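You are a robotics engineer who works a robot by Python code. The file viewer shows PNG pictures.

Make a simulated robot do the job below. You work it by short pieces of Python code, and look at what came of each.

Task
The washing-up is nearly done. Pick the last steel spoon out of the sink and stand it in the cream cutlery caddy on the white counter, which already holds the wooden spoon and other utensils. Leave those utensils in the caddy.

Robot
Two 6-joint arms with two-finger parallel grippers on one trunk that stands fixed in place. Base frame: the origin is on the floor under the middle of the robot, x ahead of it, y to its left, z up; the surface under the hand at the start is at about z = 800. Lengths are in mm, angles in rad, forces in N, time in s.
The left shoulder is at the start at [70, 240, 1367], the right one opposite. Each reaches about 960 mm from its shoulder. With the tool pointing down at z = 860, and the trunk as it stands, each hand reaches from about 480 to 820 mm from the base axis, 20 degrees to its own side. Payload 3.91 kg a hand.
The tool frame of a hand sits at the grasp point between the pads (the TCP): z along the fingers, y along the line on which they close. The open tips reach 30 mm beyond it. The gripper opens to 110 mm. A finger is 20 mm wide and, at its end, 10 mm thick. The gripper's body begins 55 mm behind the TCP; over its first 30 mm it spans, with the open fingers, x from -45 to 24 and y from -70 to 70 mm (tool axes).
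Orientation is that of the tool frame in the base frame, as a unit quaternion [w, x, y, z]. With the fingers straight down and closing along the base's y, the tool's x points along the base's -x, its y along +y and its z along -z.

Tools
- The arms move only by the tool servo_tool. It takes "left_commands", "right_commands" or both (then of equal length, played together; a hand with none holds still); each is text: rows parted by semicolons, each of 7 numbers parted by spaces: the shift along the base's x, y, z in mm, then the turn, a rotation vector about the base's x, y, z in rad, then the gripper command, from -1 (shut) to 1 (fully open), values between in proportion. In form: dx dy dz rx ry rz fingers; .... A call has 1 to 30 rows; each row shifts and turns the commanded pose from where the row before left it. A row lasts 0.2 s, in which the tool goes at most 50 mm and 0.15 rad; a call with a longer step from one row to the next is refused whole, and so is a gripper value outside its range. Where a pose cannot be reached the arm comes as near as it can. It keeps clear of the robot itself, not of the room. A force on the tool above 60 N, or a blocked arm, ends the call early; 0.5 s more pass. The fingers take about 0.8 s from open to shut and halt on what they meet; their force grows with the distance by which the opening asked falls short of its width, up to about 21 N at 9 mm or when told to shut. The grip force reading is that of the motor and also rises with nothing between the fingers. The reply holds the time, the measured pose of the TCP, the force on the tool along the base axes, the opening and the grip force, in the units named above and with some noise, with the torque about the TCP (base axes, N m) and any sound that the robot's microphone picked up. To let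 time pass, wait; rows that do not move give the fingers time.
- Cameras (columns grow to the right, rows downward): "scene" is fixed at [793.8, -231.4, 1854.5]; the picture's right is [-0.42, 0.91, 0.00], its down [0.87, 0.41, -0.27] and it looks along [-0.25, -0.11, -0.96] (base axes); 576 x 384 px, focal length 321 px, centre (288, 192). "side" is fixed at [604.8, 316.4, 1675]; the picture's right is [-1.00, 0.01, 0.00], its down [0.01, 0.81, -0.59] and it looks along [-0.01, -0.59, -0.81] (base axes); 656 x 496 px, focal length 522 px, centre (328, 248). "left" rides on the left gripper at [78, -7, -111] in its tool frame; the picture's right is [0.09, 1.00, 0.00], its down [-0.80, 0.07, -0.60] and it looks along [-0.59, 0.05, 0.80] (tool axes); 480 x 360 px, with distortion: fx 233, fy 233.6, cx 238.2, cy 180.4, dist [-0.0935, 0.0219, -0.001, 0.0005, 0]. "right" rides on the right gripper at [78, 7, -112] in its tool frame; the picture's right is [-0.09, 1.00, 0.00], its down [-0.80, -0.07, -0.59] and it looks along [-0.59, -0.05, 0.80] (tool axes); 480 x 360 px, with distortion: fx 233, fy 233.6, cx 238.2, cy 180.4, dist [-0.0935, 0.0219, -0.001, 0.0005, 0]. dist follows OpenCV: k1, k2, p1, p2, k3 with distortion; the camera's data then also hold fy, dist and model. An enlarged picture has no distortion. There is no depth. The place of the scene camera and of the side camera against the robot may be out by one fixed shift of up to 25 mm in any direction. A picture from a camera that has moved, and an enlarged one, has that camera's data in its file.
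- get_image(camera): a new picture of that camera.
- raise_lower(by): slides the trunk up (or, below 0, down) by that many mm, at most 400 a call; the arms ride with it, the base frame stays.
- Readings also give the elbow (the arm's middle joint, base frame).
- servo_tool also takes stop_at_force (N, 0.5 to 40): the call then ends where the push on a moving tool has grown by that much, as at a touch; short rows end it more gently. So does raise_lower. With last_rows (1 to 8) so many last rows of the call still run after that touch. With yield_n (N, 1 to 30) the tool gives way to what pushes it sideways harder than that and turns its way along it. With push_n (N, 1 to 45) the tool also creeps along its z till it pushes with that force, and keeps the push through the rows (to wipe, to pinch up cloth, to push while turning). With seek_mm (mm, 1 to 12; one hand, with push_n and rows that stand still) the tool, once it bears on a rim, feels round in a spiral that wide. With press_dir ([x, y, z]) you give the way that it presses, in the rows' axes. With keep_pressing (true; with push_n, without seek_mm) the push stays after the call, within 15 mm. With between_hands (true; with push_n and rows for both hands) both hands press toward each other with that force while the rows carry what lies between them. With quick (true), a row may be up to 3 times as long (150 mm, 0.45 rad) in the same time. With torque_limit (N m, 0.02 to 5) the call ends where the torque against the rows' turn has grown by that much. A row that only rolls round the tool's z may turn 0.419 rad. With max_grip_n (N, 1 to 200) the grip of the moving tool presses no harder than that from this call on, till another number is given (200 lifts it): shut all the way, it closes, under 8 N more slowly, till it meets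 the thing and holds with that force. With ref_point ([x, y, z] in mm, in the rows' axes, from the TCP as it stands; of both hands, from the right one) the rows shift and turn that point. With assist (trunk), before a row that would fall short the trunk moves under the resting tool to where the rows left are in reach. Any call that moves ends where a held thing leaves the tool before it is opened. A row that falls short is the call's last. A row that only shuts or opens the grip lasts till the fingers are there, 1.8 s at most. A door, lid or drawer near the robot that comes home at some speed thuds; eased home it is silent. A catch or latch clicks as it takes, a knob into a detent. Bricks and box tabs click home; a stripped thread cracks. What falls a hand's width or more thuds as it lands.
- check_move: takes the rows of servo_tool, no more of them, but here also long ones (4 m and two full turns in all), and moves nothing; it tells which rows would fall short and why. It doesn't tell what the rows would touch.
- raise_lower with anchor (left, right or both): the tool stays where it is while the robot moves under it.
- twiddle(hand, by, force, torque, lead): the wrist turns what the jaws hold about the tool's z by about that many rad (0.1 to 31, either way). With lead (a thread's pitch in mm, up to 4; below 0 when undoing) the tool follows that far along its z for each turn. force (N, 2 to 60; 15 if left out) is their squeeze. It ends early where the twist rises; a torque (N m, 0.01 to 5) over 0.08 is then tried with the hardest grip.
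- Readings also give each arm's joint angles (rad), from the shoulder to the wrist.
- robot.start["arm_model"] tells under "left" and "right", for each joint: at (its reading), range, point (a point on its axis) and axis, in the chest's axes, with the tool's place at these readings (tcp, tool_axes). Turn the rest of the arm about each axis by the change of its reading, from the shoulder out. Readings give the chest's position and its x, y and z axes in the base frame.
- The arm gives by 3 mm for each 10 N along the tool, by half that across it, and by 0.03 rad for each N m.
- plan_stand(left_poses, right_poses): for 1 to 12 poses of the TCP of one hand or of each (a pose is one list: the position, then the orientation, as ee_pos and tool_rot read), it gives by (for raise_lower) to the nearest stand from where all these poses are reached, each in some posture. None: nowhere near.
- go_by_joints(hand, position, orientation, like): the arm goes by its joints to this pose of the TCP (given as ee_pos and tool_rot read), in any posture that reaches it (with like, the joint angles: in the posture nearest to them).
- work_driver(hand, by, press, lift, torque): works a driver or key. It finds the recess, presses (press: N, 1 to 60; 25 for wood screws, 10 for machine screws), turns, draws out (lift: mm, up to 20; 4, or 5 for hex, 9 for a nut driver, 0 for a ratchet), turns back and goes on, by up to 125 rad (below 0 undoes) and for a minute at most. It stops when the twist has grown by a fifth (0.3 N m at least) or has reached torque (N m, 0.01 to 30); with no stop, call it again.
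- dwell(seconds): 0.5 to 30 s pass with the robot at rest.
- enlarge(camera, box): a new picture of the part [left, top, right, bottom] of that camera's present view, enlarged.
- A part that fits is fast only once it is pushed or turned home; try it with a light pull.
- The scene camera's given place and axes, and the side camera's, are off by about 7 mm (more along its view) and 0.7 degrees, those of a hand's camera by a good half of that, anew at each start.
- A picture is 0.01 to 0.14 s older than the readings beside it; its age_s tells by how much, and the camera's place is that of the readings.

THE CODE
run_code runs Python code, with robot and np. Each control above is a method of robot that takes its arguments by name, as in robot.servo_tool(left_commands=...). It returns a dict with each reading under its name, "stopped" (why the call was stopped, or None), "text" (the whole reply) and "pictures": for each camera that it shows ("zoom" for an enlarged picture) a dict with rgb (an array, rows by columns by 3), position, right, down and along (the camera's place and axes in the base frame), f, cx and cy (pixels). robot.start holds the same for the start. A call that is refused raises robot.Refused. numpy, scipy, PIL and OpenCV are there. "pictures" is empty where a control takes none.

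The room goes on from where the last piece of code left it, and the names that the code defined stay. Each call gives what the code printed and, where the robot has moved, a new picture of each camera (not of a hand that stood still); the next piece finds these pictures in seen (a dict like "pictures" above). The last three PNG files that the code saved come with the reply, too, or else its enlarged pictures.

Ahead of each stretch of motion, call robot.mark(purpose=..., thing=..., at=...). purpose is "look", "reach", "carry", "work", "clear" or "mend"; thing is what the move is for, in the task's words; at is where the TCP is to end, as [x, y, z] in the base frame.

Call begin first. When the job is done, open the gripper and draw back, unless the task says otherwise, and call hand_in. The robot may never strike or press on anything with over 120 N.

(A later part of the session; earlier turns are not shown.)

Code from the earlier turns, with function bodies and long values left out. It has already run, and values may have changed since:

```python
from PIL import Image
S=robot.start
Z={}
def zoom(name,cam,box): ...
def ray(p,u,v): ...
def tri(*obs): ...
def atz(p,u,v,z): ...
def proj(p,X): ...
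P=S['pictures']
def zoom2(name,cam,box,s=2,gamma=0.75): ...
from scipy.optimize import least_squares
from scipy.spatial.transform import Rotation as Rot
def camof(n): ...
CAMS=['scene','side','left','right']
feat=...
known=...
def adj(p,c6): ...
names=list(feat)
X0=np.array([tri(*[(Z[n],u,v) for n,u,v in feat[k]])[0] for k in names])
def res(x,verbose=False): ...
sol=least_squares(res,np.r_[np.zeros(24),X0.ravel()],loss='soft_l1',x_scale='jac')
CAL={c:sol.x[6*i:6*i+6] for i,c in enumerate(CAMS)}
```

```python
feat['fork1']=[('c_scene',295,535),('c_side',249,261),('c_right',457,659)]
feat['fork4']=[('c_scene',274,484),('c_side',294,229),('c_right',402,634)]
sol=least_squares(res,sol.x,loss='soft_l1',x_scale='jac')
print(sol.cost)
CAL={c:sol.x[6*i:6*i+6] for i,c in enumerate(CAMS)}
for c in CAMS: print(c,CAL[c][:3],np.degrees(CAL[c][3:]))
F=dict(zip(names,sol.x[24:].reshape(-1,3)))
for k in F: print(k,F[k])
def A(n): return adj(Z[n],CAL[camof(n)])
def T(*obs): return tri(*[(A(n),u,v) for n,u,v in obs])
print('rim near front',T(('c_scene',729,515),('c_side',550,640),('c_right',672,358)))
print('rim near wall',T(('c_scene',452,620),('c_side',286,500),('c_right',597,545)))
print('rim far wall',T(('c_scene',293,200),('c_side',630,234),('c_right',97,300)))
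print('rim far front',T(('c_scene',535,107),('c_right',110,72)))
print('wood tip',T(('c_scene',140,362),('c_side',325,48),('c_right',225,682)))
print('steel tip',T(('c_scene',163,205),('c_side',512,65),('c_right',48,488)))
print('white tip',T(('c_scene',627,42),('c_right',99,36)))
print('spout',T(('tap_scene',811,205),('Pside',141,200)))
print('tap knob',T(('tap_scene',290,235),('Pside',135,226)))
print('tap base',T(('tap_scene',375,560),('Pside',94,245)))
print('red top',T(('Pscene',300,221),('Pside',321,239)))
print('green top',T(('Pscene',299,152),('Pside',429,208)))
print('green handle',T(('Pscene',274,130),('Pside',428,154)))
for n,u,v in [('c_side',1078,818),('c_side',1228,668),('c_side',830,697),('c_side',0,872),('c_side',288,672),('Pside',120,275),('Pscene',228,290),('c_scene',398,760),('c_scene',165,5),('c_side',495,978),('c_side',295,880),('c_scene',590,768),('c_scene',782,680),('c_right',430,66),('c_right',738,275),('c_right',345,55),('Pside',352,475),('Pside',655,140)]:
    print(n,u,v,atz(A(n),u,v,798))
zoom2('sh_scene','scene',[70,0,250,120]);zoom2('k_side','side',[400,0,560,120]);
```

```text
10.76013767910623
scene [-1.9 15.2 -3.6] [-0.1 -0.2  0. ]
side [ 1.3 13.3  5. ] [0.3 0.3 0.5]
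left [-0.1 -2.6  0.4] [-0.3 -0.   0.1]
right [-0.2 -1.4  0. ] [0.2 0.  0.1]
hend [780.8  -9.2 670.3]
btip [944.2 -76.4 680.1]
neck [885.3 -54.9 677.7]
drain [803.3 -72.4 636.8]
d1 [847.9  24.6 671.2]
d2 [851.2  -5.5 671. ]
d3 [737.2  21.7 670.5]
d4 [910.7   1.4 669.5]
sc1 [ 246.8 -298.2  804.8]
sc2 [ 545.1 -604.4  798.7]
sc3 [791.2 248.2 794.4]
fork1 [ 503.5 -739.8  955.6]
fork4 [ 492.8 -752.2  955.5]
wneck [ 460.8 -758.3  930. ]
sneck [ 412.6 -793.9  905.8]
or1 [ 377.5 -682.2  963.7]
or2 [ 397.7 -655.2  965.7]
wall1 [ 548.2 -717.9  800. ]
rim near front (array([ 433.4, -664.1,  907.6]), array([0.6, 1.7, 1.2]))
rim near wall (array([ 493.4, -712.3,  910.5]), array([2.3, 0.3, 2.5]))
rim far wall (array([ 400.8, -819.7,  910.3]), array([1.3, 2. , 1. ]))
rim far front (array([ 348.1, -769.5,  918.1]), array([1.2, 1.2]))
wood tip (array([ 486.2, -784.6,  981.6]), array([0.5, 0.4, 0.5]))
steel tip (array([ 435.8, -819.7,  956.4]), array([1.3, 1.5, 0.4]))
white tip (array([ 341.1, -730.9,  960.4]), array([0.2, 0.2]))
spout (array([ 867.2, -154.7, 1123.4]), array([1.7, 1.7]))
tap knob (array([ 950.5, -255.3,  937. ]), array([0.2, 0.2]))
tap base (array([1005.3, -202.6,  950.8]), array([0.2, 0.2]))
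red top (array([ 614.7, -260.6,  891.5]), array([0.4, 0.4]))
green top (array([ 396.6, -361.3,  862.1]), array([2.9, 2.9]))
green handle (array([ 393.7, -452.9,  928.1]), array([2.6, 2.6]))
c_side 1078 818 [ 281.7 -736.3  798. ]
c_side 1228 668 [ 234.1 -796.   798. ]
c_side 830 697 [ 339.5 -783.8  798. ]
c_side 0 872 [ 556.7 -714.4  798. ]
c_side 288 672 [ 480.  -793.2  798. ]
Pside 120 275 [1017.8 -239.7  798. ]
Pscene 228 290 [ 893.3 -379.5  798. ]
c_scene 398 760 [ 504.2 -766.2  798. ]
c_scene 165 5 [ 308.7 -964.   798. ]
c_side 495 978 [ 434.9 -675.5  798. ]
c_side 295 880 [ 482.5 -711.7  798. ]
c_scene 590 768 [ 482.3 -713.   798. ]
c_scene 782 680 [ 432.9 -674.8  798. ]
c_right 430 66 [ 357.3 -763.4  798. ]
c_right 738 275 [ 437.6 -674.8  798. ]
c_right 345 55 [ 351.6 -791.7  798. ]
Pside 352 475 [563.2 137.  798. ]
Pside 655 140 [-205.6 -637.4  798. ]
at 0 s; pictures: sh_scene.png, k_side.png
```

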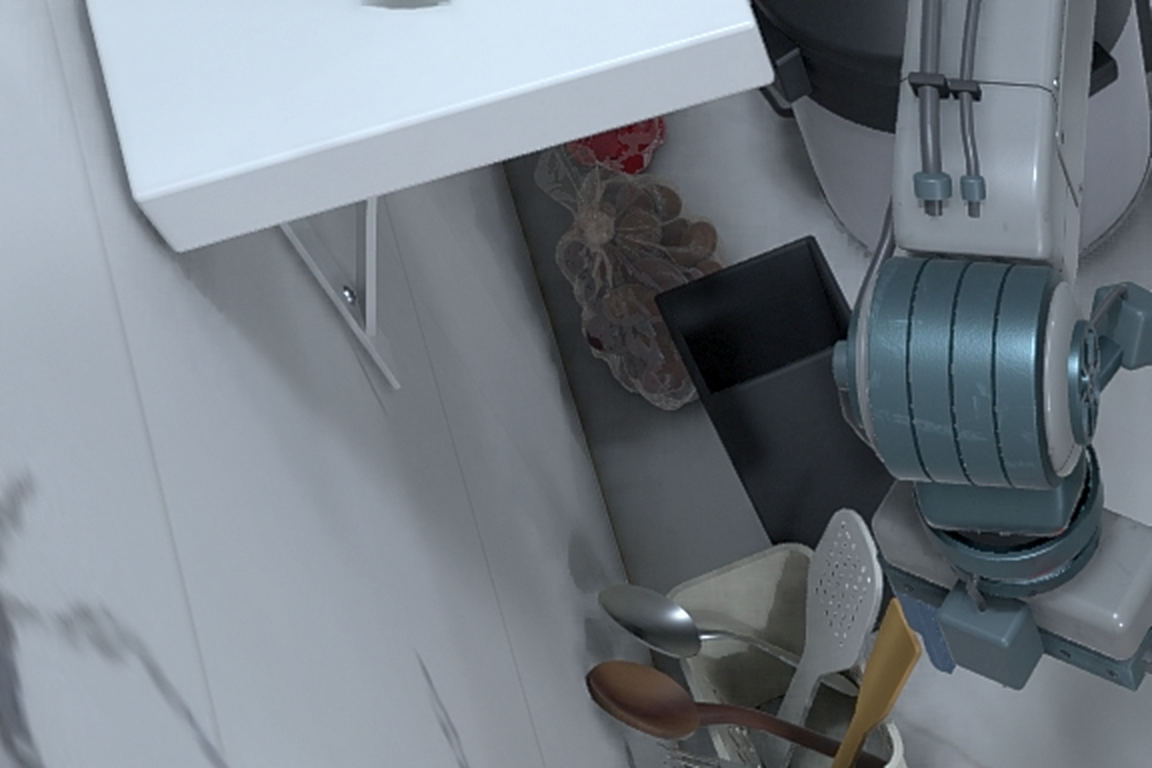

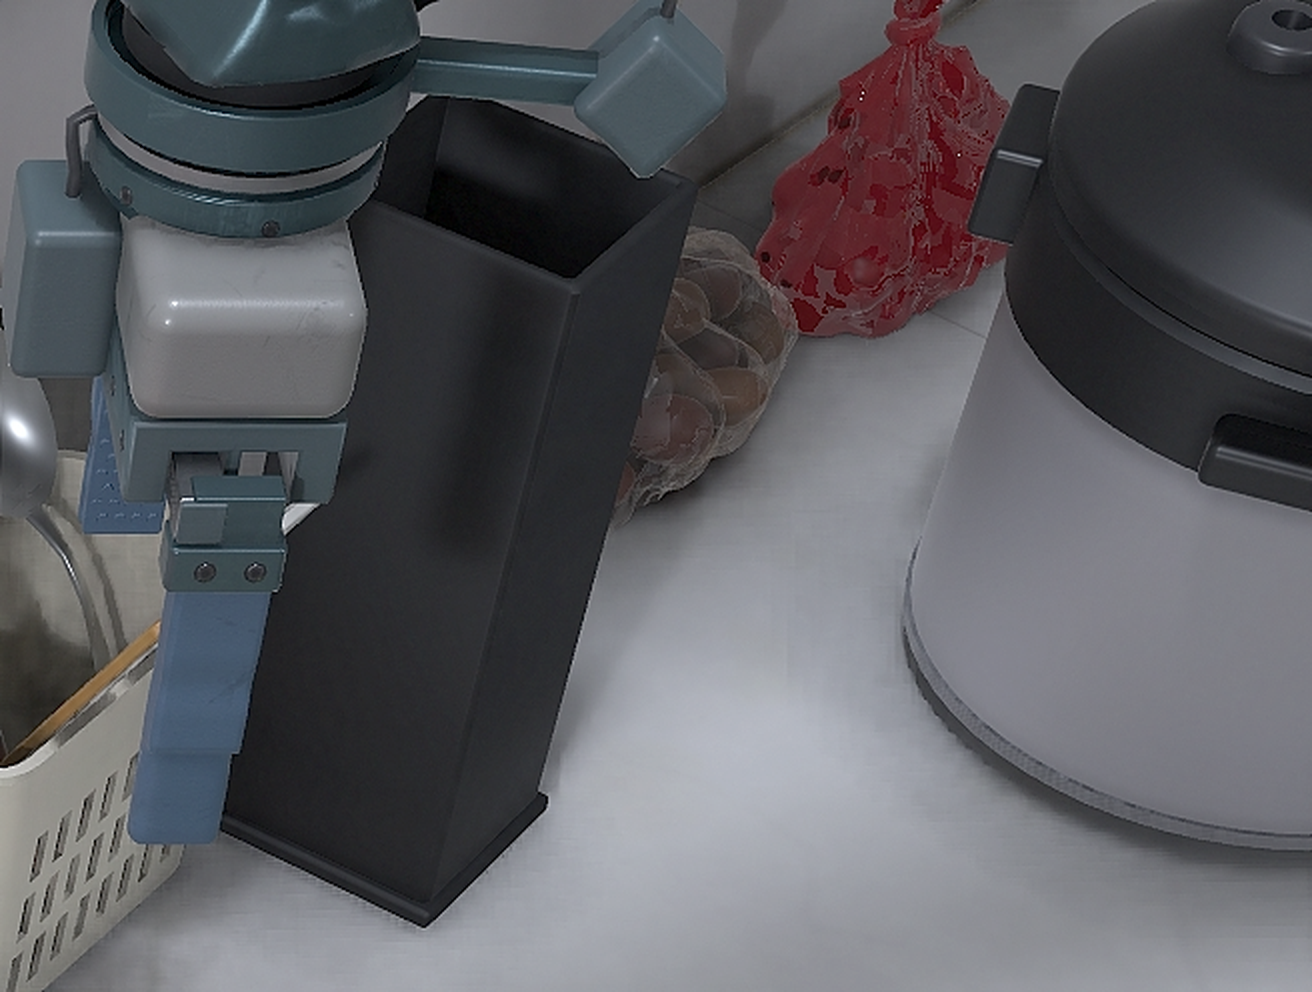

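```python
C0=np.array([417.7,-742,0.]);es=np.array([0.648,0.762,0]);es/=np.linalg.norm(es);et=np.array([es[1],-es[0],0]);ez=np.array([0,0,1.])
def toC(X): X=np.array(X)-C0; return np.array([X@es,X@et,X[2]])
def frC(s,t,z): return C0+s*es+t*et+z*ez
print('inner rim (scene)')
for u,v in [(305,208),(400,163),(505,122),(545,120),(700,440),(718,490),(700,528),(600,572),(495,613),(455,605),(385,460),(330,330)]:
    print(toC(atz(A('c_scene'),u,v,910)))
print('inner rim (right)')
for u,v in [(125,100),(108,270),(300,420),(480,498),(580,537),(610,515),(664,395),(650,352),(600,322)]:
    print(toC(atz(A('c_right'),u,v,910)))
print('inner rim (side)')
for u,v in [(303,490),(320,520),(420,572),(530,621),(590,610),(700,520),(480,330),(650,240)]:
    print(toC(atz(A('c_side'),u,v,910)))
def curve(n1,pts,n2,poly):
    poly=np.array(poly,float);dense=np.concatenate([np.linspace(poly[i],poly[i+1],40) for i in range(len(poly)-1)])
    for u,v in pts:
        best=min(((T((n1,u,v),(n2,a,b)),a,b) for a,b in dense),key=lambda r:r[0][1].sum())
        print('  ',(u,v),(round(best[1]),round(best[2])),toC(best[0][0]),best[0][1])
print('steel');curve('c_scene',[(354,284),(410,281),(460,294),(520,322)],'c_right',[(223,330),(240,295),(275,252),(330,203),(400,150)])
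print(' foot',toC(atz(A('c_scene'),646,385,803)))
print('wood');curve('c_scene',[(355,425),(420,427),(480,445),(540,467),(600,490)],'c_right',[(374,503),(400,450),(440,400),(510,305),(560,240)])
print(' foot?',toC(atz(A('c_scene'),700,525,803)),toC(atz(A('c_scene'),700,525,820)))
print('white');curve('c_scene',[(627,42),(610,200),(580,320),(545,380),(520,440),(490,520)],'c_right',[(99,36),(230,118),(350,190),(430,250),(490,288),(600,360)])
print(' foot',toC(atz(A('c_scene'),487,542,803)),toC(atz(A('c_scene'),487,542,820)))
print('knife holder top',[toC(T(a,b)[0]) for a,b in [(('sh_scene',812,237),('k_side',697,183)),(('sh_scene',656,297),('k_side',445,88))]],T(('sh_scene',812,237),('k_side',697,183)))
print('kh top near',toC(atz(A('k_side'),572,290,1020)),toC(atz(A('sh_scene'),702,400,1020)))
print('wall',[toC(x) for x in ([556.7,-714.4,0],[480,-793.2,0],[308.7,-964,0])])
print('cooker base',atz(A('k_side'),905,620,798),atz(A('k_side'),1250,850,798),atz(A('Pside'),600,85,798))
print('cooker hinge',T(('sh_scene',790,55),('k_side',1020,150)))
o,d=ray(A('sh_scene'),182,251);nw=np.array([0.711,-0.703,0]);k=(nw@np.array([480,-793.2,0])-nw@o)/(nw@d);print('shelf low corner',o+k*d,toC(o+k*d))
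zoom2('c2_scene','scene',[172,82,222,132],gamma=0.55);zoom2('c2_right','right',[10,45,150,170],s=3,gamma=0.55);
```

```text
inner rim (scene)
[-67.2  34.1 910. ]
[-69.7   5.2 910. ]
[-69.7 -25.9 910. ]
[-65.6 -36.4 910. ]
[ 46.4 -40.1 910. ]
[ 62.7 -39.1 910. ]
[ 71.4 -30.6 910. ]
[ 72.4  -1.3 910. ]
[ 72.1  28.7 910. ]
[ 65.3  37.7 910. ]
[ 16.1  40.1 910. ]
[-28.   40.5 910. ]
inner rim (right)
[-69.3 -25.  910. ]
[-69.6  26.4 910. ]
[-17.5  44.8 910. ]
[ 35.8  40.8 910. ]
[ 67.7  36.7 910. ]
[ 73.   22.4 910. ]
[ 71.8 -28.5 910. ]
[ 63.3 -39.  910. ]
[ 48.1 -39.2 910. ]
inner rim (side)
[ 65.   38.2 910. ]
[ 71.4  28.4 910. ]
[ 71.7  -0.9 910. ]
[ 69.6 -30.7 910. ]
[ 57.3 -38.9 910. ]
[ 13.4 -39.1 910. ]
[-12.5  43.4 910. ]
[-69.5  33.3 910. ]
steel
   (354, 284) (226, 323) [-44.8  30.4 901.8] [0. 0.]
   (410, 281) (253, 280) [-43.8  16.4 895.4] [0. 0.]
   (460, 294) (291, 238) [-43.5   5.9 881.8] [0. 0.]
   (520, 322) (344, 192) [-42.7  -5.5 860.5] [0. 0.]
 foot [-45.9 -30.1 803. ]
wood
   (355, 425) (379, 493) [ 14.5  42.2 927.5] [0. 0.]
   (420, 427) (410, 437) [ 13.3  27.7 914.1] [0. 0.]
   (480, 445) (451, 385) [ 13.4  16.1 896. ] [0.1 0.1]
   (540, 467) (492, 329) [ 11.9   4.7 872.7] [0.1 0.1]
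   (600, 490) (532, 277) [ 10.6  -7.  848.6] [0.1 0.1]
 foot? [  5.5 -28.1 803. ] [ 15.8 -28.6 820. ]
white
   (627, 42) (102, 38) [-40.7 -65.5 960.6] [0.1 0.1]
   (610, 200) (301, 160) [-22.9 -44.2 925.3] [0.1 0.1]
   (580, 320) (393, 222) [-15.1 -22.5 891.1] [0.1 0.1]
   (545, 380) (416, 239) [-19.3  -5.7 864.2] [0.1 0.1]
   (520, 440) (441, 257) [-19.9   9.  840.4] [0.1 0.1]
   (490, 520) (473, 277) [-19.4  28.6 808.2] [0. 0.]
 foot [-16.1  32.3 803. ] [ -5.4  30.9 820. ]
knife holder top [array([-150.4, -103.8, 1015.2]), array([-150.6,  -22.3, 1012.9])] (array([ 241.2, -789.4, 1015.2]), array([0.2, 0.2]))
kh top near [ -75.1 -108.  1020. ] [ -79.9  -23.5 1020. ]
wall [array([111.1,  88. ,   0. ]), array([ 1.4, 80.6,  0. ]), array([-239.7,   60.8,    0. ])]
cooker base [  98.7 -892.7  798. ] [  12.9 -774.3  798. ] [-136.  -852.9  798. ]
cooker hinge (array([ 112.5, -890.6,  966.5]), array([0.4, 0.4]))
shelf low corner [ 540.6 -731.9 1343.4] [  87.3   87.1 1343.4]
at 0 s; pictures: c2_scene.png, c2_right.png
```

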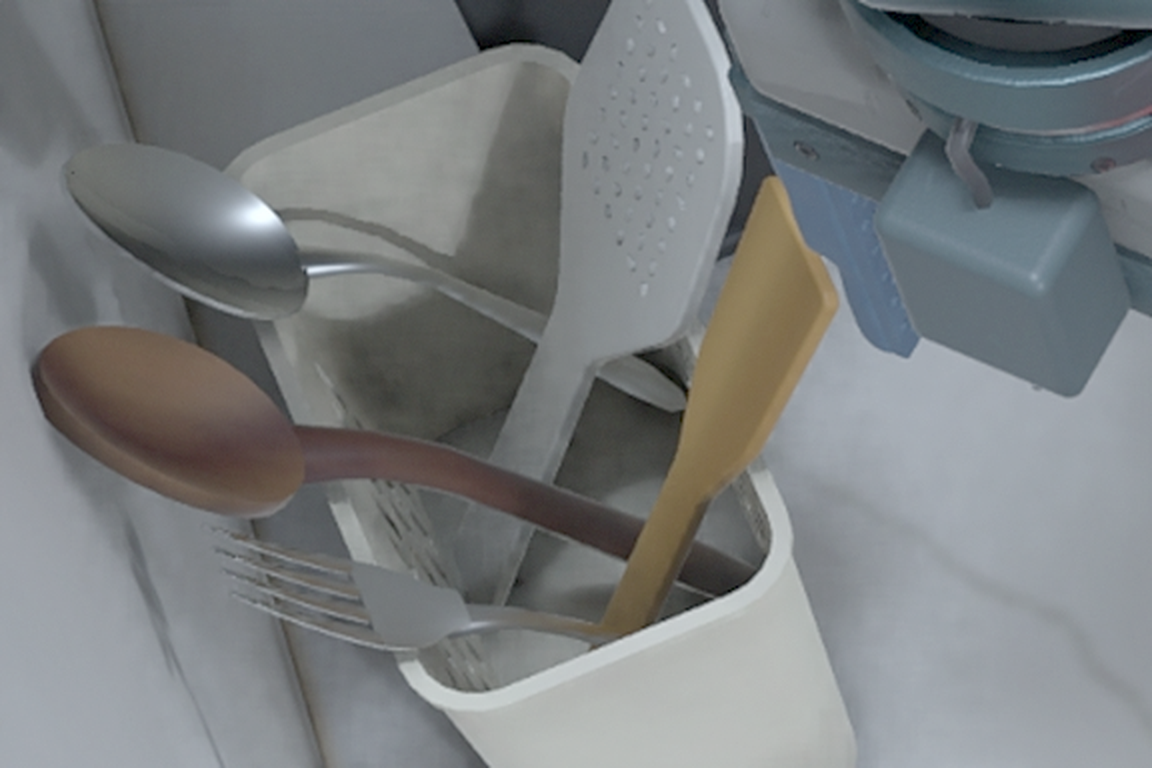

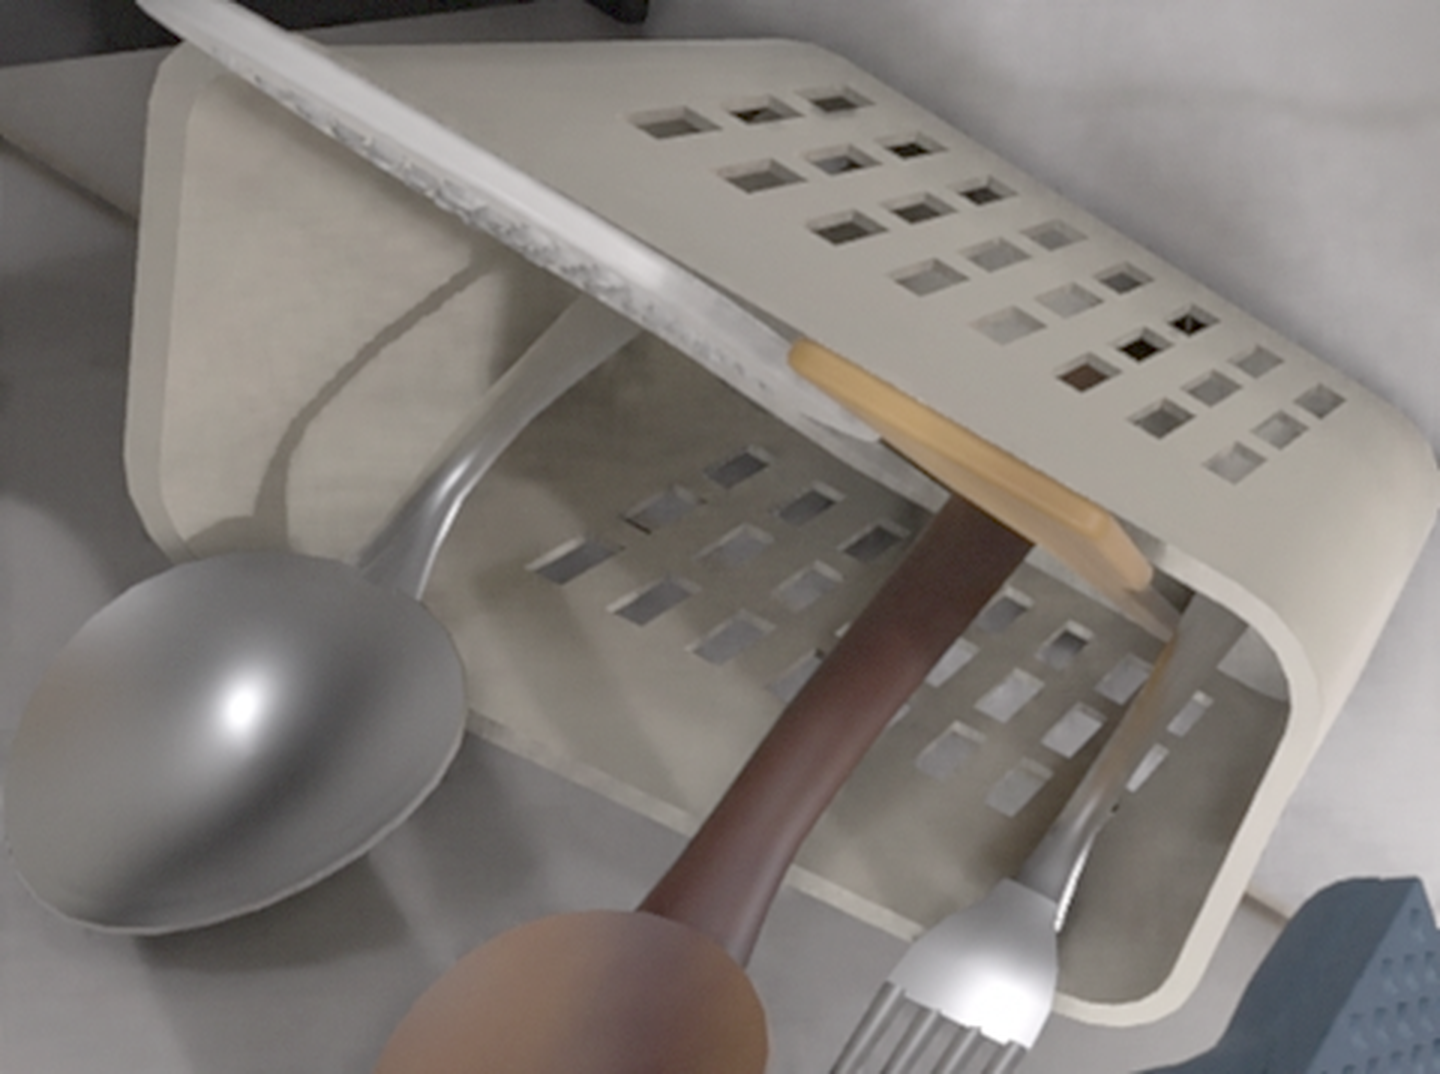

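```python
def plane_from(n,a,b):
    o,d1=ray(A(n),*a);_,d2=ray(A(n),*b);N=np.cross(d1,d2);return o,N/np.linalg.norm(N)
def onplane(n,u,v,pl):
    o,d=ray(A(n),u,v);return o+d*((pl[0]-o)@pl[1])/(d@pl[1])
plw=plane_from('c_right',(97,42),(490,293))
wo=[(615,45),(585,90),(558,150),(553,230),(550,305),(528,362),(497,430),(465,520),(503,545),(540,450),(577,355),(635,338),(668,265),(685,180),(672,110),(642,52)]
WH=np.array([toC(onplane('c_scene',u,v,plw)) for u,v in wo]);print(WH)
plo=plane_from('c_right',(419,220),(603,355))
oo=[(716,211),(662,345),(640,440),(585,555),(615,562),(660,460),(700,425),(760,305)]
OR=np.array([toC(onplane('c_scene',u,v,plo)) for u,v in oo]);print(OR)
print('orange side',toC(T(('c_side',560,620),('c_scene',600,560))[0]),T(('c_side',560,620),('c_scene',600,560))[1])
print('spoon centre line')
def curveW(n1,pts,n2,poly):
    poly=np.array(poly,float);dense=np.concatenate([np.linspace(poly[i],poly[i+1],60) for i in range(len(poly)-1)])
    for u,v in pts:
        best=min(((T((n1,u,v),(n2,a,b)),a,b) for a,b in dense),key=lambda r:r[0][1].sum())
        X=best[0][0];print('  ',(u,v),(round(best[1]),round(best[2])),X,'from end',round(np.linalg.norm((X-F['hend'])[:2]),1))
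zoom2('s2_side','side',[145,355,245,430]);zoom2('s2_scene','scene',[294,300,360,344]);zoom2('s2_left','left',[55,85,135,172],s=3)
```

```text
[[-43.8 -62.3 957.3]
 [-49.8 -50.1 936.6]
 [-52.  -36.4 914.1]
 [-40.3 -25.9 898.1]
 [-28.2 -16.3 883.7]
 [-28.2  -3.2 862.3]
 [-30.6  14.5 833.1]
 [-29.3  36.3 797.6]
 [ -5.8  27.3 814.8]
 [ -6.2   4.1 852.8]
 [ -6.7 -17.8 888.6]
 [ 15.9 -35.2 919.5]
 [ 17.  -51.5 946.2]
 [  9.5 -64.6 966.8]
 [ -7.9 -68.9 971.9]
 [-30.6 -68.  968. ]]
[[ 20.3 -68.7 965.1]
 [ 21.9 -41.2 920.7]
 [ 30.7 -24.8 896.2]
 [ 28.3   4.2 848.5]
 [ 44.2  -3.7 865.3]
 [ 44.1 -27.9 904.5]
 [ 55.  -42.  930.1]
 [ 57.5 -69.  974.5]]
orange side [ 35.7  -7.1 872.9] [11.4 11.4]
spoon centre line
at 0 s; pictures: s2_side.png, s2_scene.png, s2_left.png
```

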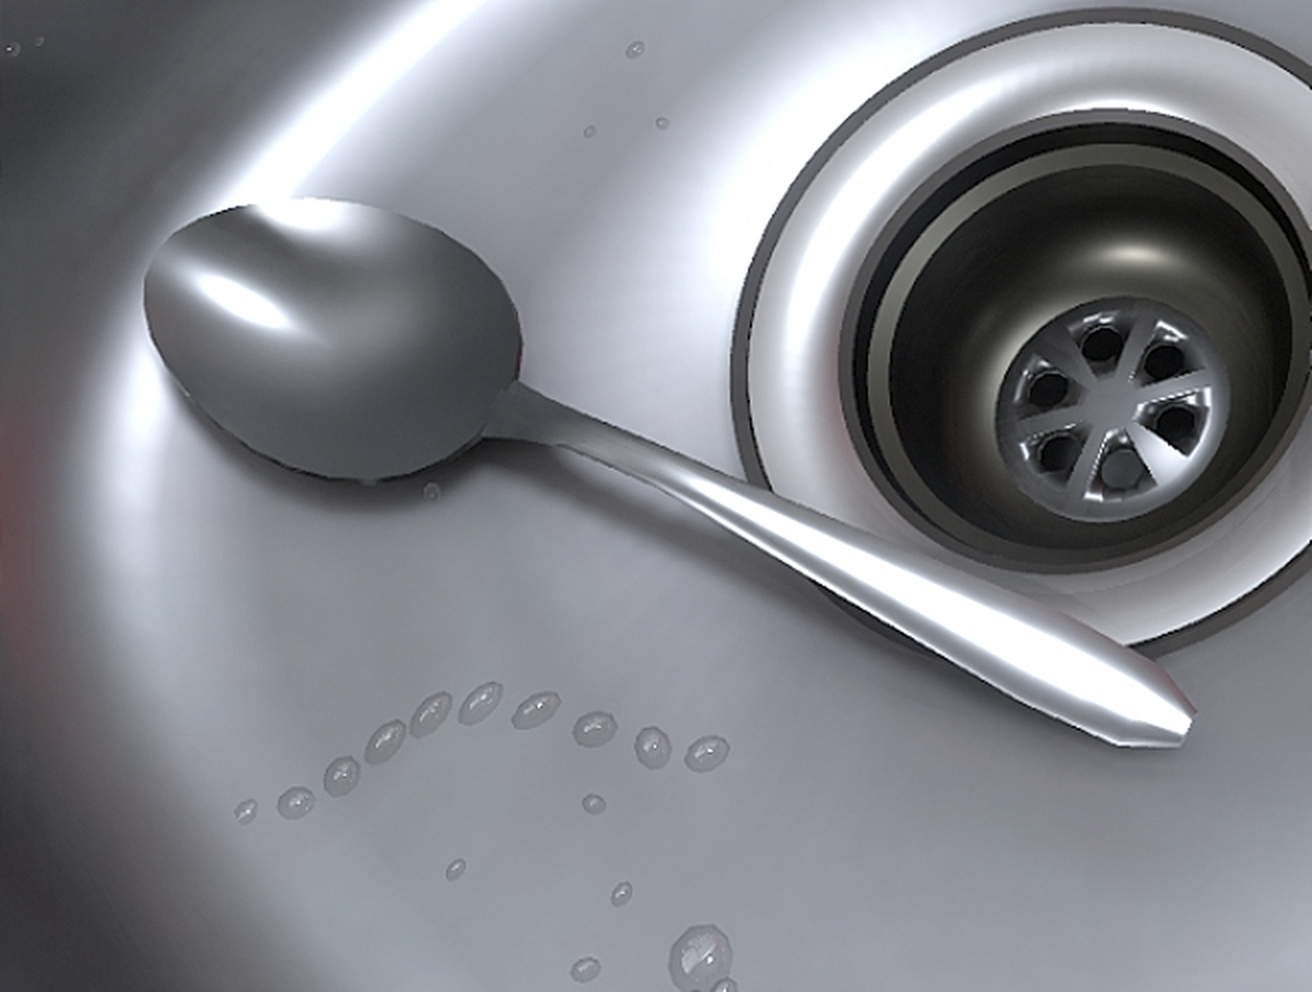

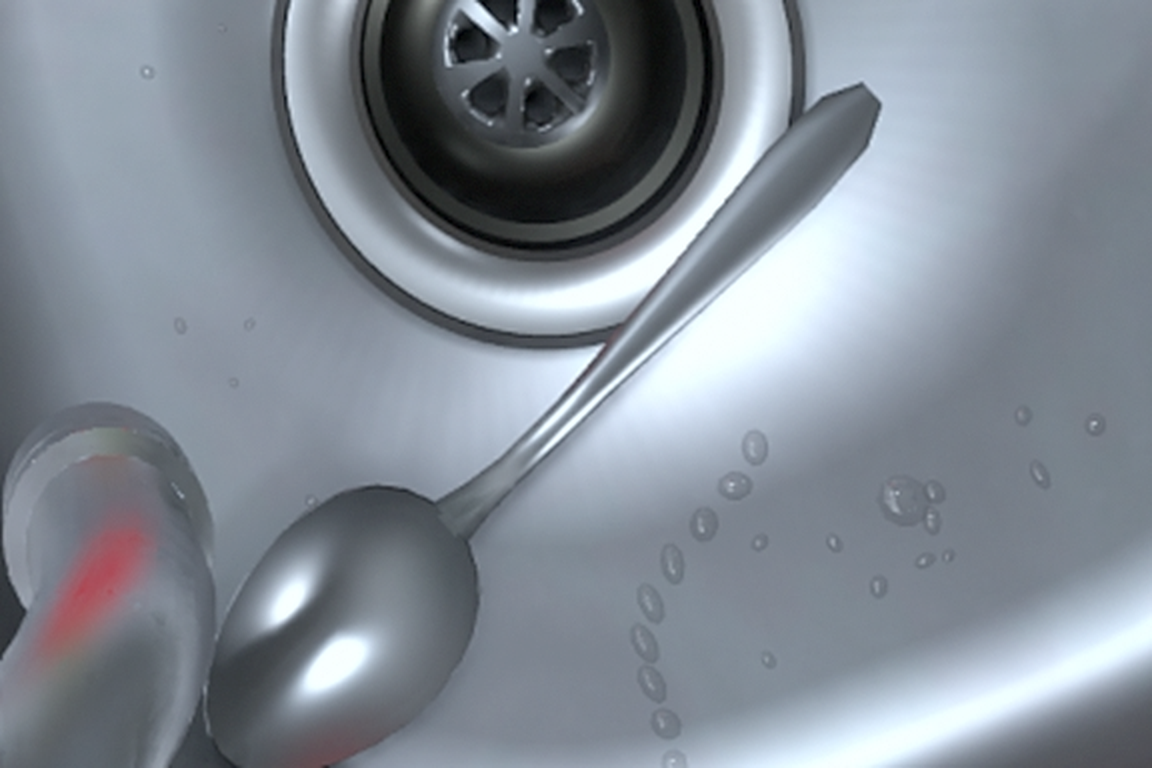

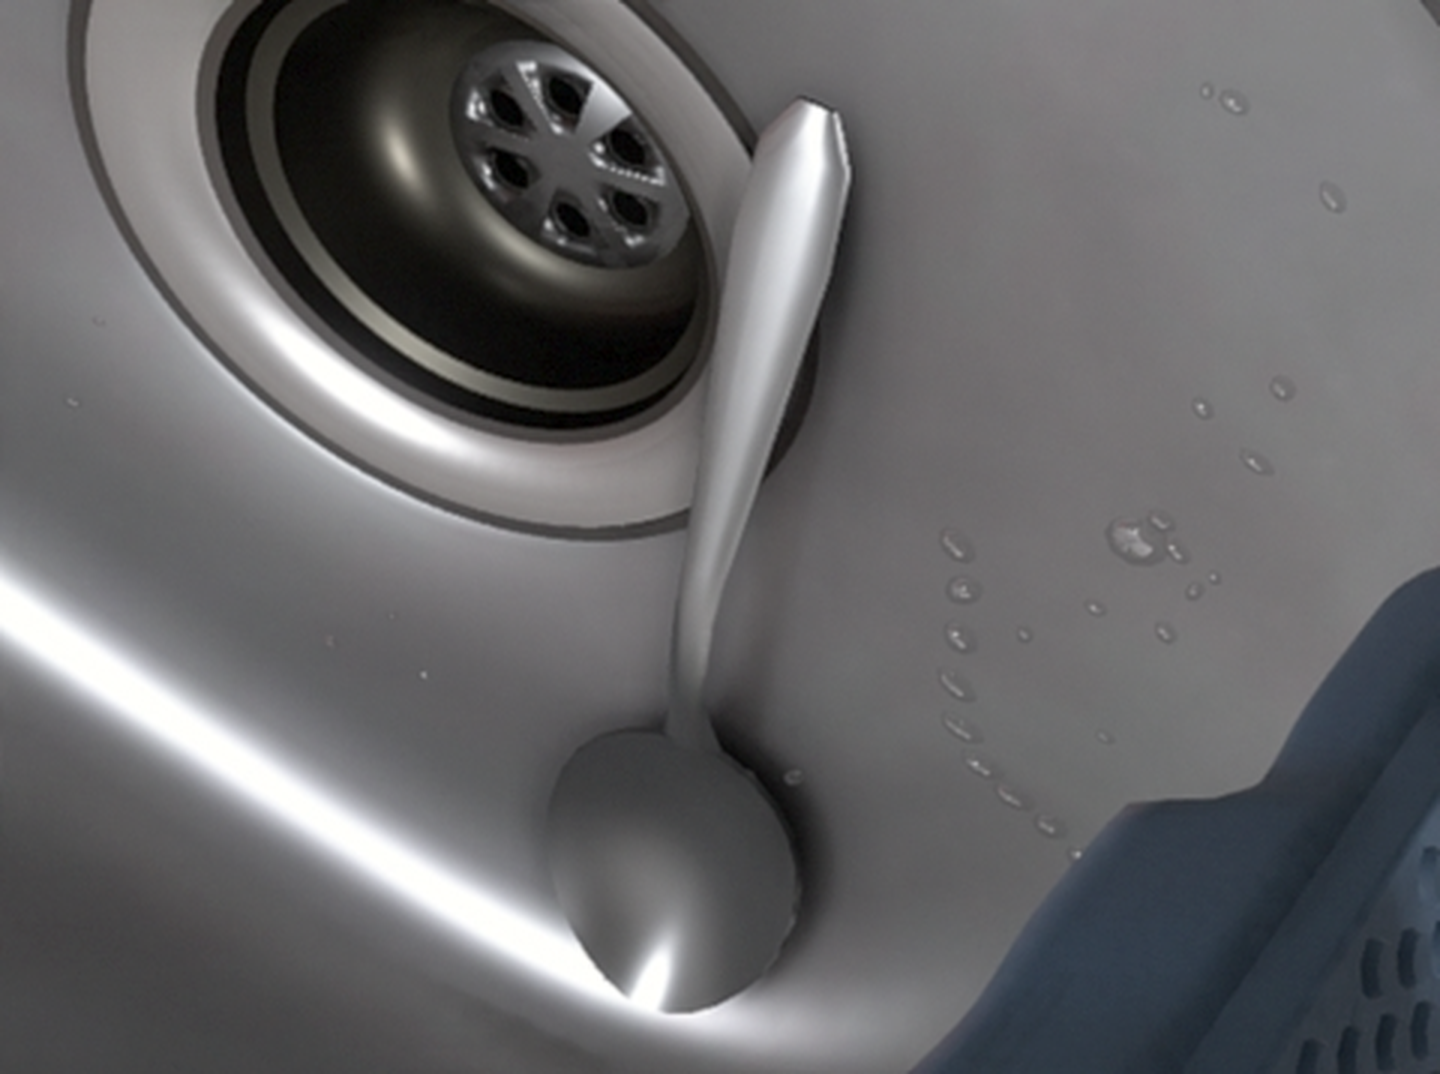

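```python
print('end',T(('s2_side',1190,728),('s2_scene',872,94),('s2_left',818,103)))
print('neck',T(('s2_side',500,408),('s2_scene',453,521),('s2_left',694,741)))
curveW('s2_scene',[(872,94),(842,124),(770,195),(700,272),(640,341),(590,394),(540,447),(495,488),(453,521)],'s2_left',[(818,103),(802,160),(772,290),(738,440),(712,560),(697,630),(691,690),(694,741)])
curveW('s2_scene',[(872,94),(842,124),(770,195),(700,272),(640,341),(590,394),(540,447),(495,488),(453,521)],'s2_side',[(1190,728),(1138,703),(1000,636),(850,560),(700,484),(620,447),(560,424),(500,408)])
for a,b,c in [((708,753),(755,446),(957,546)),((653,746),(735,485),(963,589)),((595,729),(704,524),(958,637)),((536,709),(672,563),(955,685)),((594,803),(759,541),(1024,635)),((622,893),(834,542),(1095,608)),((295,802),(666,723),(1048,824)),((634,48),(180,326),(72,401))]:
    print('drop',T(('s2_side',*a),('s2_scene',*b),('s2_left',*c)))
# widths
for a,b,z in [((820,100),(868,146),671),((748,172),(794,218),674),((682,256),(716,290),678),((626,328),(652,356),681),((530,436),(548,457),684),((262,578),(415,716),679)]:
    pa,pb=atz(A('s2_scene'),*a,z),atz(A('s2_scene'),*b,z);print('w',np.linalg.norm(pa-pb).round(1),(pa+pb)/2)
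print('basin rim',[atz(A('Pscene'),u/2,v/2,795) for u,v in [(555,580),(600,520),(690,492),(745,515),(780,590),(797,660),(760,712),(660,742),(600,720)]])
print('drain ring',[atz(A('sp_scene'),u,v,669) for u,v in [(176,130),(260,42),(344,130),(260,219)]])
# kinematics
AM=S['arm_model']
def fk(h,q,full=False):
    m=AM[h];R=np.eye(3);t=np.zeros(3);pts=[]
    for i in range(7):
        p=np.array(m['point'][i]);pts.append(R@p+t)
        a=np.array(m['axis'][i])
        if not a.any(): continue
        Ri=Rot.from_rotvec(a/np.linalg.norm(a)*(q[i]-m['at'][i])).as_matrix()
        t=t+R@(p-Ri@p);R=R@Ri
    TA=Rot.from_matrix(np.array(m['tool_axes']).T).as_matrix()
    out=(R@np.array(m['tcp'])+t,R@TA)
    return out+(np.array(pts),) if full else out
CH=np.array(S['chest position'])+np.array([2,0,-4.])
def ik(h,p,R,dz=0,q0=None):
    m=AM[h];idx=[0,1,3,4,5,6];q0=np.array(m['at'] if q0 is None else q0,float)
    lo=np.array(m['range'])[idx,0];hi=np.array(m['range'])[idx,1];c=CH+[0,0,dz]
    def f(x):
        q=q0.copy();q[idx]=x;pp,RR=fk(h,q)
        return np.r_[pp+c-p,200*Rot.from_matrix(RR@R.T).as_rotvec()]
    s=least_squares(f,np.clip(q0[idx],lo+1e-4,hi-1e-4),bounds=(lo,hi));q=q0.copy();q[idx]=s.x
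    return q,np.linalg.norm(s.fun),fk(h,q,True)[2]+c
def Rq(q): return Rot.from_quat([q[1],q[2],q[3],q[0]]).as_matrix()
def qR(R): q=Rot.from_matrix(R).as_quat(); return [q[3],q[0],q[1],q[2]]
for h in ['left','right']:
    q,e,pts=ik(h,np.array(S[h+'_ee_pos']),Rq(S[h+'_tool_rot']));print(h,np.round(q,3).tolist(),e,pts[3])
```

```text
end (array([780.7,  -9.5, 669.9]), array([0.5, 0.1, 0.3]))
neck (array([888.1, -55. , 678.7]), array([0.5, 0.4, 0.8]))
   (872, 94) (818, 103) [780.9  -9.5 669.9] from end 0.3
   (842, 124) (804, 154) [788.6 -13.  671.1] from end 8.6
   (770, 195) (776, 272) [806.8 -21.2 672.9] from end 28.7
   (700, 272) (748, 394) [825.7 -28.8 676.6] from end 49.0
   (640, 341) (725, 499) [842.3 -35.1 680.4] from end 66.7
   (590, 394) (709, 575) [855.2 -40.5 682.3] from end 80.7
   (540, 447) (695, 647) [868.  -45.7 683.4] from end 94.5
   (495, 488) (691, 698) [878.6 -50.4 681.5] from end 106.2
   (453, 521) (694, 733) [887.8 -54.9 677.4] from end 116.4
   (872, 94) (1185, 725) [780.9  -9.7 671. ] from end 0.5
   (842, 124) (1136, 702) [788.5 -13.  671.4] from end 8.6
   (770, 195) (1016, 644) [806.9 -21.2 673.1] from end 28.7
   (700, 272) (891, 581) [825.7 -29.  678.1] from end 49.1
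   (640, 341) (779, 524) [842.2 -35.6 683.8] from end 66.8
   (590, 394) (695, 481) [855.  -41.1 686.5] from end 80.8
   (540, 447) (613, 444) [867.7 -46.4 687.8] from end 94.5
   (495, 488) (550, 421) [878.4 -50.9 685.2] from end 106.1
   (453, 521) (501, 408) [887.7 -55.2 679.4] from end 116.3
drop (array([851.2,  -5.5, 670.7]), array([0.3, 0.4, 0.7]))
drop (array([859.4,  -6.4, 670.6]), array([0.3, 0.3, 0.5]))
drop (array([868.4,  -9.2, 670.7]), array([0.1, 0.2, 0.4]))
drop (array([877.6, -12.1, 670.6]), array([0.2, 0.3, 0.6]))
drop (array([866.9,   1.9, 670.5]), array([0.2, 0.4, 0.6]))
drop (array([860.8,  15.1, 670.6]), array([0.2, 0.3, 0.5]))
drop (array([907. ,  -1.1, 669.1]), array([4.7, 2.7, 2.2]))
drop (array([ 863.2, -122.1,  679.8]), array([15.7, 15.1, 30.3]))
w 12.6 [788.2 -12.7 671. ]
w 12.2 [806.8 -21.2 674. ]
w 9.0 [826.  -29.1 678. ]
w 7.1 [842.5 -35.3 681. ]
w 5.1 [868. -46. 684.]
w 38.0 [917.7 -66.3 679. ]
basin rim [array([ 827.8, -238.5,  795. ]), array([ 713.5, -212.4,  795. ]), array([610.8, -97.7, 795. ]), array([607.6,  -3.1, 795. ]), array([692.7,  87.8, 795. ]), array([777.6, 146.2, 795. ]), array([869.1, 120.3, 795. ]), array([969.2,   0.6, 795. ]), array([979.8, -91.9, 795. ])]
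drain ring [array([ 826.2, -120.1,  669. ]), array([754.4, -92.8, 669. ]), array([781.2, -23.3, 669. ]), array([852.3, -50.9, 669. ])]
left [0.78, 0.0, 0.0, 1.082, -0.001, -1.867, -0.003] 6.200819724302115e-13 [ 375.1  240.  1085.5]
right [-0.249, 1.49, 0.0, 1.901, 1.415, -1.363, 0.336] 7.108498684602726e-12 [  83.2 -648.5 1326.7]
at 0 s; pictures: none, as the robot has not moved
```

```python
wallp=(np.array([480,-793.2,0]),nw)
def onw(u,v,n='sh_scene'): return onplane(n,u,v,wallp)
print('shelf wall low',toC(onw(182,251)),'top',toC(onw(135,200)))
print('shelf front low',atz(A('sh_scene'),774,84,1343),toC(atz(A('sh_scene'),774,84,1343)))
b0=onw(399,388);print('bracket bottom',b0,toC(b0),toC(onw(281,226)))
aw=np.array([0.703,0.711,0])
for u,v in [(371,340),(372,198)]: print('strut',toC(onplane('sh_scene',u,v,(b0,aw))))
bdir=np.array([0.923,-0.385,0]);bdir/=np.linalg.norm(bdir)
def RL(b,n,al):
    z=np.sin(al)*b-np.cos(al)*n;x=-np.cos(al)*b-np.sin(al)*n;return np.c_[x,np.cross(z,x),z]
G=np.array([842.3,-35.4,682.])
for al in [25,30,35]:
    R=RL(bdir,ez,np.radians(al))
    # lowest finger corner 2 mm above floor
    p=G-R@np.array([4,0,21.])
    low=(p+R@np.array([10,0,30]))[2]
    for dz in [-200,-220,-240,-260,-280,-300]:
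        q,e,pts=ik('left',p,R,dz)
        print(al,dz,round(low,1),np.round(q,2).tolist(),round(e,1),'elbow',pts[3],'fore',pts[4],'wrist',pts[5])
```

```text
shelf wall low [  87.3   87.1 1343.4] top [  92.2   87.5 1368.5]
shelf front low [ 413.1 -602.6 1343. ] [ 103.2  -93.8 1343. ]
bracket bottom [ 466.1 -807.2 1155.2] [ -18.3   79.1 1155.2] [ -14.4   79.4 1246.4]
strut [ -18.2   77.3 1182.2]
strut [ -15.9   47.  1243.2]
25 -200 671.3 [1.12, -0.31, 0.0, 0.1, -0.1, -0.77, -0.09] 13.6 elbow [ 431.5  113.9 1009.9] fore [527.9  77.9 954.4] wrist [747.4   3.  876.2]
25 -220 671.3 [1.14, -0.32, 0.0, 0.1, -0.1, -0.82, -0.08] 7.6 elbow [ 435.2  112.6 1000.1] fore [533.   76.3 947.4] wrist [754.4   0.6 875.4]
25 -240 671.3 [1.17, -0.32, 0.0, 0.1, -0.09, -0.86, -0.08] 2.0 elbow [438.7 111.4 990.6] fore [537.9  74.7 940.6] wrist [760.9  -1.6 875. ]
25 -260 671.3 [1.1, -0.32, 0.0, 0.3, -0.11, -0.99, -0.1] 0.0 elbow [427.9 109.1 945.5] fore [532.9  72.1 909.6] wrist [763.4  -2.4 874.9]
25 -280 671.3 [1.07, -0.33, 0.0, 0.42, -0.11, -1.08, -0.11] 0.0 elbow [422.2 106.9 914.8] fore [530.   70.1 888.6] wrist [763.4  -2.4 874.9]
25 -300 671.3 [1.06, -0.34, 0.0, 0.49, -0.12, -1.15, -0.11] 0.0 elbow [419.6 104.9 891.1] fore [529.1  68.4 872.5] wrist [763.4  -2.4 874.9]
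30 -200 671.2 [1.1, -0.31, 0.0, 0.1, -0.09, -0.7, -0.1] 3.4 elbow [ 429.8  115.  1005. ] fore [525.6  79.4 948.2] wrist [744.2   5.2 867.1]
30 -220 671.2 [1.04, -0.32, 0.0, 0.29, -0.11, -0.84, -0.11] 0.0 elbow [417.9 112.7 961.9] fore [520.2  76.6 918.3] wrist [748.1   3.9 866.7]
30 -240 671.2 [0.99, -0.32, 0.0, 0.43, -0.11, -0.94, -0.13] 0.0 elbow [409.  110.  927.6] fore [515.4  74.2 894.8] wrist [748.1   3.9 866.7]
30 -260 671.2 [0.97, -0.33, 0.0, 0.52, -0.12, -1.01, -0.13] 0.0 elbow [404.7 107.6 901.8] fore [513.4  72.2 877.2] wrist [748.1   3.9 866.7]
30 -280 671.2 [0.97, -0.33, 0.0, 0.59, -0.12, -1.07, -0.14] 0.0 elbow [402.4 105.4 879.6] fore [512.6  70.4 862.2] wrist [748.1   3.9 866.7]
30 -300 671.2 [0.97, -0.34, 0.0, 0.65, -0.12, -1.13, -0.14] 0.0 elbow [401.7 103.3 859.8] fore [512.8  68.7 848.7] wrist [748.1   3.9 866.7]
35 -200 671.2 [0.95, -0.31, 0.0, 0.37, -0.1, -0.75, -0.14] 0.0 elbow [402.5 114.7 953.8] fore [505.   79.6 909.8] wrist [733.6  10.  857.1]
35 -220 671.2 [0.92, -0.32, 0.0, 0.49, -0.1, -0.84, -0.15] 0.0 elbow [394.1 111.9 922.7] fore [500.4  77.2 888.5] wrist [733.6  10.  857.1]
35 -240 671.2 [0.9, -0.32, 0.0, 0.58, -0.11, -0.91, -0.16] 0.0 elbow [389.4 109.2 897.5] fore [498.1  75.  871.3] wrist [733.6  10.  857.1]
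35 -260 671.2 [0.89, -0.33, 0.0, 0.65, -0.11, -0.97, -0.16] 0.0 elbow [386.8 106.7 875.3] fore [497.2  73.  856.2] wrist [733.6  10.  857.1]
35 -280 671.2 [0.89, -0.34, 0.0, 0.71, -0.12, -1.03, -0.17] 0.0 elbow [385.7 104.3 855.2] fore [497.1  71.2 842.5] wrist [733.6  10.  857.1]
35 -300 671.2 [0.89, -0.34, 0.0, 0.76, -0.12, -1.08, -0.17] 0.0 elbow [385.7 102.1 836.5] fore [497.8  69.4 829.9] wrist [733.6  10.  857.1]
at 0 s; pictures: none, as the robot has not moved
```

```python
AL=np.radians(30);DZ=-225
RG=RL(bdir,ez,AL);PG=G-RG@np.array([4,0,21.])
def RR(b,n,be):
    z0=-b;x0=np.cross(n,z0)
    z=np.cos(be)*z0-np.sin(be)*x0;return np.c_[np.cross(n,z),n,z]
def bn(yaw,el):
    h=np.array([np.cos(yaw),np.sin(yaw),0]);return np.cos(el)*h+np.sin(el)*ez,-np.sin(el)*h+np.cos(el)*ez
qG=ik('left',PG,RG,DZ)[0]
BE=np.radians(27)
bF=np.cos(.14)*ez-np.sin(.14)*et
RF=RR(bF,es,BE)
for dz in [0,40,70]:
  for zz in [0,130]:
    pF=frC(-3,-3,803)+bF*(140+zz)-30*RF[:,2]
    qF,e,pts=ik('right',pF,RF,dz);print(dz,zz,pF,np.round(qF,2).tolist(),round(e,1),pts[3],pts[5])
out=[]
for yaw in [-50,-65,-80]:
  for el in [35,50]:
    for X in [(520,-120,1150),(600,-120,1150),(560,-60,1200),(520,-180,1200),(600,-180,1200)]:
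        b,n=bn(np.radians(yaw),np.radians(el));X=np.array(X,float)
        R1=RL(b,n,AL);p1=X-75*b-R1@np.array([4,0,21.])
        R2=RR(b,n,BE);p2=X-30*R2[:,2]
        q1,e1,pt1=ik('left',p1,R1,0,qG);q2,e2,pt2=ik('right',p2,R2,0,[0.3,0.5,0,1.7,0.8,-1.5,0.3])
        print(yaw,el,X,'L',np.round(q1,2).tolist(),round(e1),'R',np.round(q2,2).tolist(),round(e2))
```

```text
0 0 [ 385.5 -718.5  966.2] [-0.79, 1.57, 0.0, 1.68, 0.54, -0.67, 1.6] 41.8 [  86.  -649.8 1349.4] [ 341.4 -632.1 1095.5]
0 130 [ 371.7 -706.8 1094.9] [-0.38, 1.57, 0.0, 1.78, 0.89, -1.27, 1.23] 106.8 [  90.4 -649.8 1356.2] [ 422.2 -594.6 1226.2]
40 0 [ 385.5 -718.5  966.2] [-0.88, 1.57, 0.0, 1.65, 0.4, -0.53, 1.74] 15.2 [  84.5 -649.8 1388.1] [ 314.6 -642.9 1110.6]
40 130 [ 371.7 -706.8 1094.9] [-0.52, 1.57, 0.0, 1.78, 0.77, -1.11, 1.37] 93.8 [  89.1 -649.8 1393.6] [ 397.9 -593.9 1215.9]
70 0 [ 385.5 -718.5  966.2] [-0.74, 1.39, 0.0, 1.61, 0.48, -0.54, 1.46] 0.0 [  36.9 -643.2 1365.7] [ 302.4 -647.9 1121.8]
70 130 [ 371.7 -706.8 1094.9] [-0.63, 1.57, 0.0, 1.77, 0.67, -0.98, 1.47] 81.2 [  88.  -649.8 1421.8] [ 376.5 -597.3 1211.9]
-50 35 [ 520. -120. 1150.] L [0.03, -0.4, 0.0, 2.18, 0.69, -1.59, -0.87] 74 R [0.49, 0.21, 0.0, 1.87, 1.47, -1.98, 0.39] 0
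-50 35 [ 600. -120. 1150.] L [0.2, -0.4, 0.0, 1.99, 0.6, -1.51, -0.84] 52 R [0.65, 0.16, 0.0, 1.59, 1.37, -1.99, 0.25] 0
-50 35 [ 560.  -60. 1200.] L [0.19, -0.4, 0.0, 2.25, 0.53, -1.69, -0.71] 26 R [0.64, 0.03, 0.0, 1.79, 1.34, -2.01, 0.45] 8
-50 35 [ 520. -180. 1200.] L [0.18, -0.4, 0.0, 2.12, 0.78, -1.69, -0.77] 126 R [0.57, 0.4, 0.0, 1.86, 1.69, -1.94, 0.46] 0
-50 35 [ 600. -180. 1200.] L [0.35, -0.4, 0.0, 1.91, 0.7, -1.59, -0.77] 101 R [0.72, 0.31, 0.0, 1.58, 1.54, -2.01, 0.31] 1
-50 50 [ 520. -120. 1150.] L [-0.08, -0.4, 0.0, 2.09, 0.91, -1.33, -1.1] 63 R [0.49, 0.19, 0.0, 1.99, 1.28, -2.01, 0.3] 16
-50 50 [ 600. -120. 1150.] L [0.1, -0.4, 0.0, 1.91, 0.82, -1.24, -1.06] 41 R [0.63, 0.13, 0.0, 1.73, 1.16, -2.01, 0.15] 14
-50 50 [ 560.  -60. 1200.] L [0.05, -0.4, 0.0, 2.19, 0.73, -1.37, -0.89] 17 R [0.62, 0.01, 0.0, 1.9, 1.15, -2.01, 0.32] 35
-50 50 [ 520. -180. 1200.] L [0.06, -0.4, 0.0, 2.04, 0.97, -1.44, -1.03] 117 R [0.59, 0.38, 0.0, 1.97, 1.5, -2.01, 0.39] 9
-50 50 [ 600. -180. 1200.] L [0.24, -0.4, 0.0, 1.84, 0.9, -1.34, -1.01] 92 R [0.71, 0.3, 0.0, 1.72, 1.36, -2.01, 0.22] 17
-65 35 [ 520. -120. 1150.] L [0.13, -0.4, 0.0, 2.11, 0.71, -1.72, -0.92] 36 R [0.4, 0.26, 0.0, 2.03, 1.36, -1.79, 0.55] 0
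-65 35 [ 600. -120. 1150.] L [0.29, -0.4, 0.0, 1.91, 0.62, -1.62, -0.92] 12 R [0.55, 0.19, 0.0, 1.77, 1.28, -1.81, 0.43] 0
-65 35 [ 560.  -60. 1200.] L [0.29, -0.32, 0.0, 2.15, 0.68, -1.78, -0.74] 0 R [0.57, 0.03, 0.0, 1.95, 1.18, -1.93, 0.6] 0
-65 35 [ 520. -180. 1200.] L [0.26, -0.4, 0.0, 2.03, 0.82, -1.77, -0.83] 88 R [0.48, 0.49, 0.0, 2.01, 1.59, -1.72, 0.62] 0
-65 35 [ 600. -180. 1200.] L [0.42, -0.4, 0.0, 1.82, 0.74, -1.67, -0.85] 60 R [0.63, 0.36, 0.0, 1.76, 1.47, -1.81, 0.49] 0
-65 50 [ 520. -120. 1150.] L [0.02, -0.4, 0.0, 2.03, 0.91, -1.47, -1.1] 24 R [0.46, 0.15, 0.0, 2.11, 1.1, -2.01, 0.48] 0
-65 50 [ 600. -120. 1150.] L [0.18, -0.4, 0.0, 1.85, 0.83, -1.37, -1.07] 0 R [0.59, 0.11, 0.0, 1.85, 1.01, -1.97, 0.34] 0
-65 50 [ 560.  -60. 1200.] L [0.17, -0.28, 0.0, 2.08, 0.92, -1.47, -0.87] 0 R [0.59, -0.03, 0.0, 2.01, 0.97, -2.01, 0.47] 21
-65 50 [ 520. -180. 1200.] L [0.16, -0.4, 0.0, 1.96, 0.99, -1.55, -1.03] 79 R [0.55, 0.4, 0.0, 2.09, 1.37, -1.93, 0.59] 0
-65 50 [ 600. -180. 1200.] L [0.32, -0.4, 0.0, 1.76, 0.92, -1.44, -1.03] 51 R [0.68, 0.29, 0.0, 1.84, 1.23, -1.98, 0.43] 0
-80 35 [ 520. -120. 1150.] L [0.24, -0.4, 0.0, 2.0, 0.75, -1.85, -0.99] 4 R [0.32, 0.25, 0.0, 2.18, 1.18, -1.66, 0.73] 0
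-80 35 [ 600. -120. 1150.] L [0.41, -0.32, 0.0, 1.76, 0.8, -1.73, -0.99] 0 R [0.46, 0.19, 0.0, 1.93, 1.12, -1.67, 0.61] 0
-80 35 [ 560.  -60. 1200.] L [0.42, -0.18, 0.0, 1.97, 0.97, -1.84, -0.79] 0 R [0.5, -0.02, 0.0, 2.1, 0.96, -1.85, 0.74] 0
-80 35 [ 520. -180. 1200.] L [0.36, -0.4, 0.0, 1.91, 0.87, -1.87, -0.9] 55 R [0.39, 0.54, 0.0, 2.17, 1.43, -1.54, 0.82] 0
-80 35 [ 600. -180. 1200.] L [0.51, -0.4, 0.0, 1.7, 0.78, -1.76, -0.94] 25 R [0.54, 0.39, 0.0, 1.92, 1.33, -1.65, 0.69] 0
-80 50 [ 520. -120. 1150.] L [0.15, -0.36, 0.0, 1.92, 0.99, -1.62, -1.1] 0 R [0.4, 0.11, 0.0, 2.23, 0.89, -1.96, 0.63] 0
-80 50 [ 600. -120. 1150.] L [0.34, -0.28, 0.0, 1.68, 1.06, -1.52, -1.11] 0 R [0.53, 0.08, 0.0, 1.98, 0.83, -1.9, 0.52] 0
-80 50 [ 560.  -60. 1200.] L [0.31, -0.16, 0.0, 1.9, 1.18, -1.59, -0.92] 0 R [0.54, -0.12, 0.0, 2.13, 0.71, -2.01, 0.57] 17
-80 50 [ 520. -180. 1200.] L [0.26, -0.4, 0.0, 1.85, 1.04, -1.67, -1.05] 46 R [0.5, 0.4, 0.0, 2.22, 1.2, -1.87, 0.8] 0
-80 50 [ 600. -180. 1200.] L [0.41, -0.4, 0.0, 1.65, 0.97, -1.56, -1.07] 15 R [0.62, 0.29, 0.0, 1.98, 1.07, -1.9, 0.63] 0
at 0 s; pictures: none, as the robot has not moved
```

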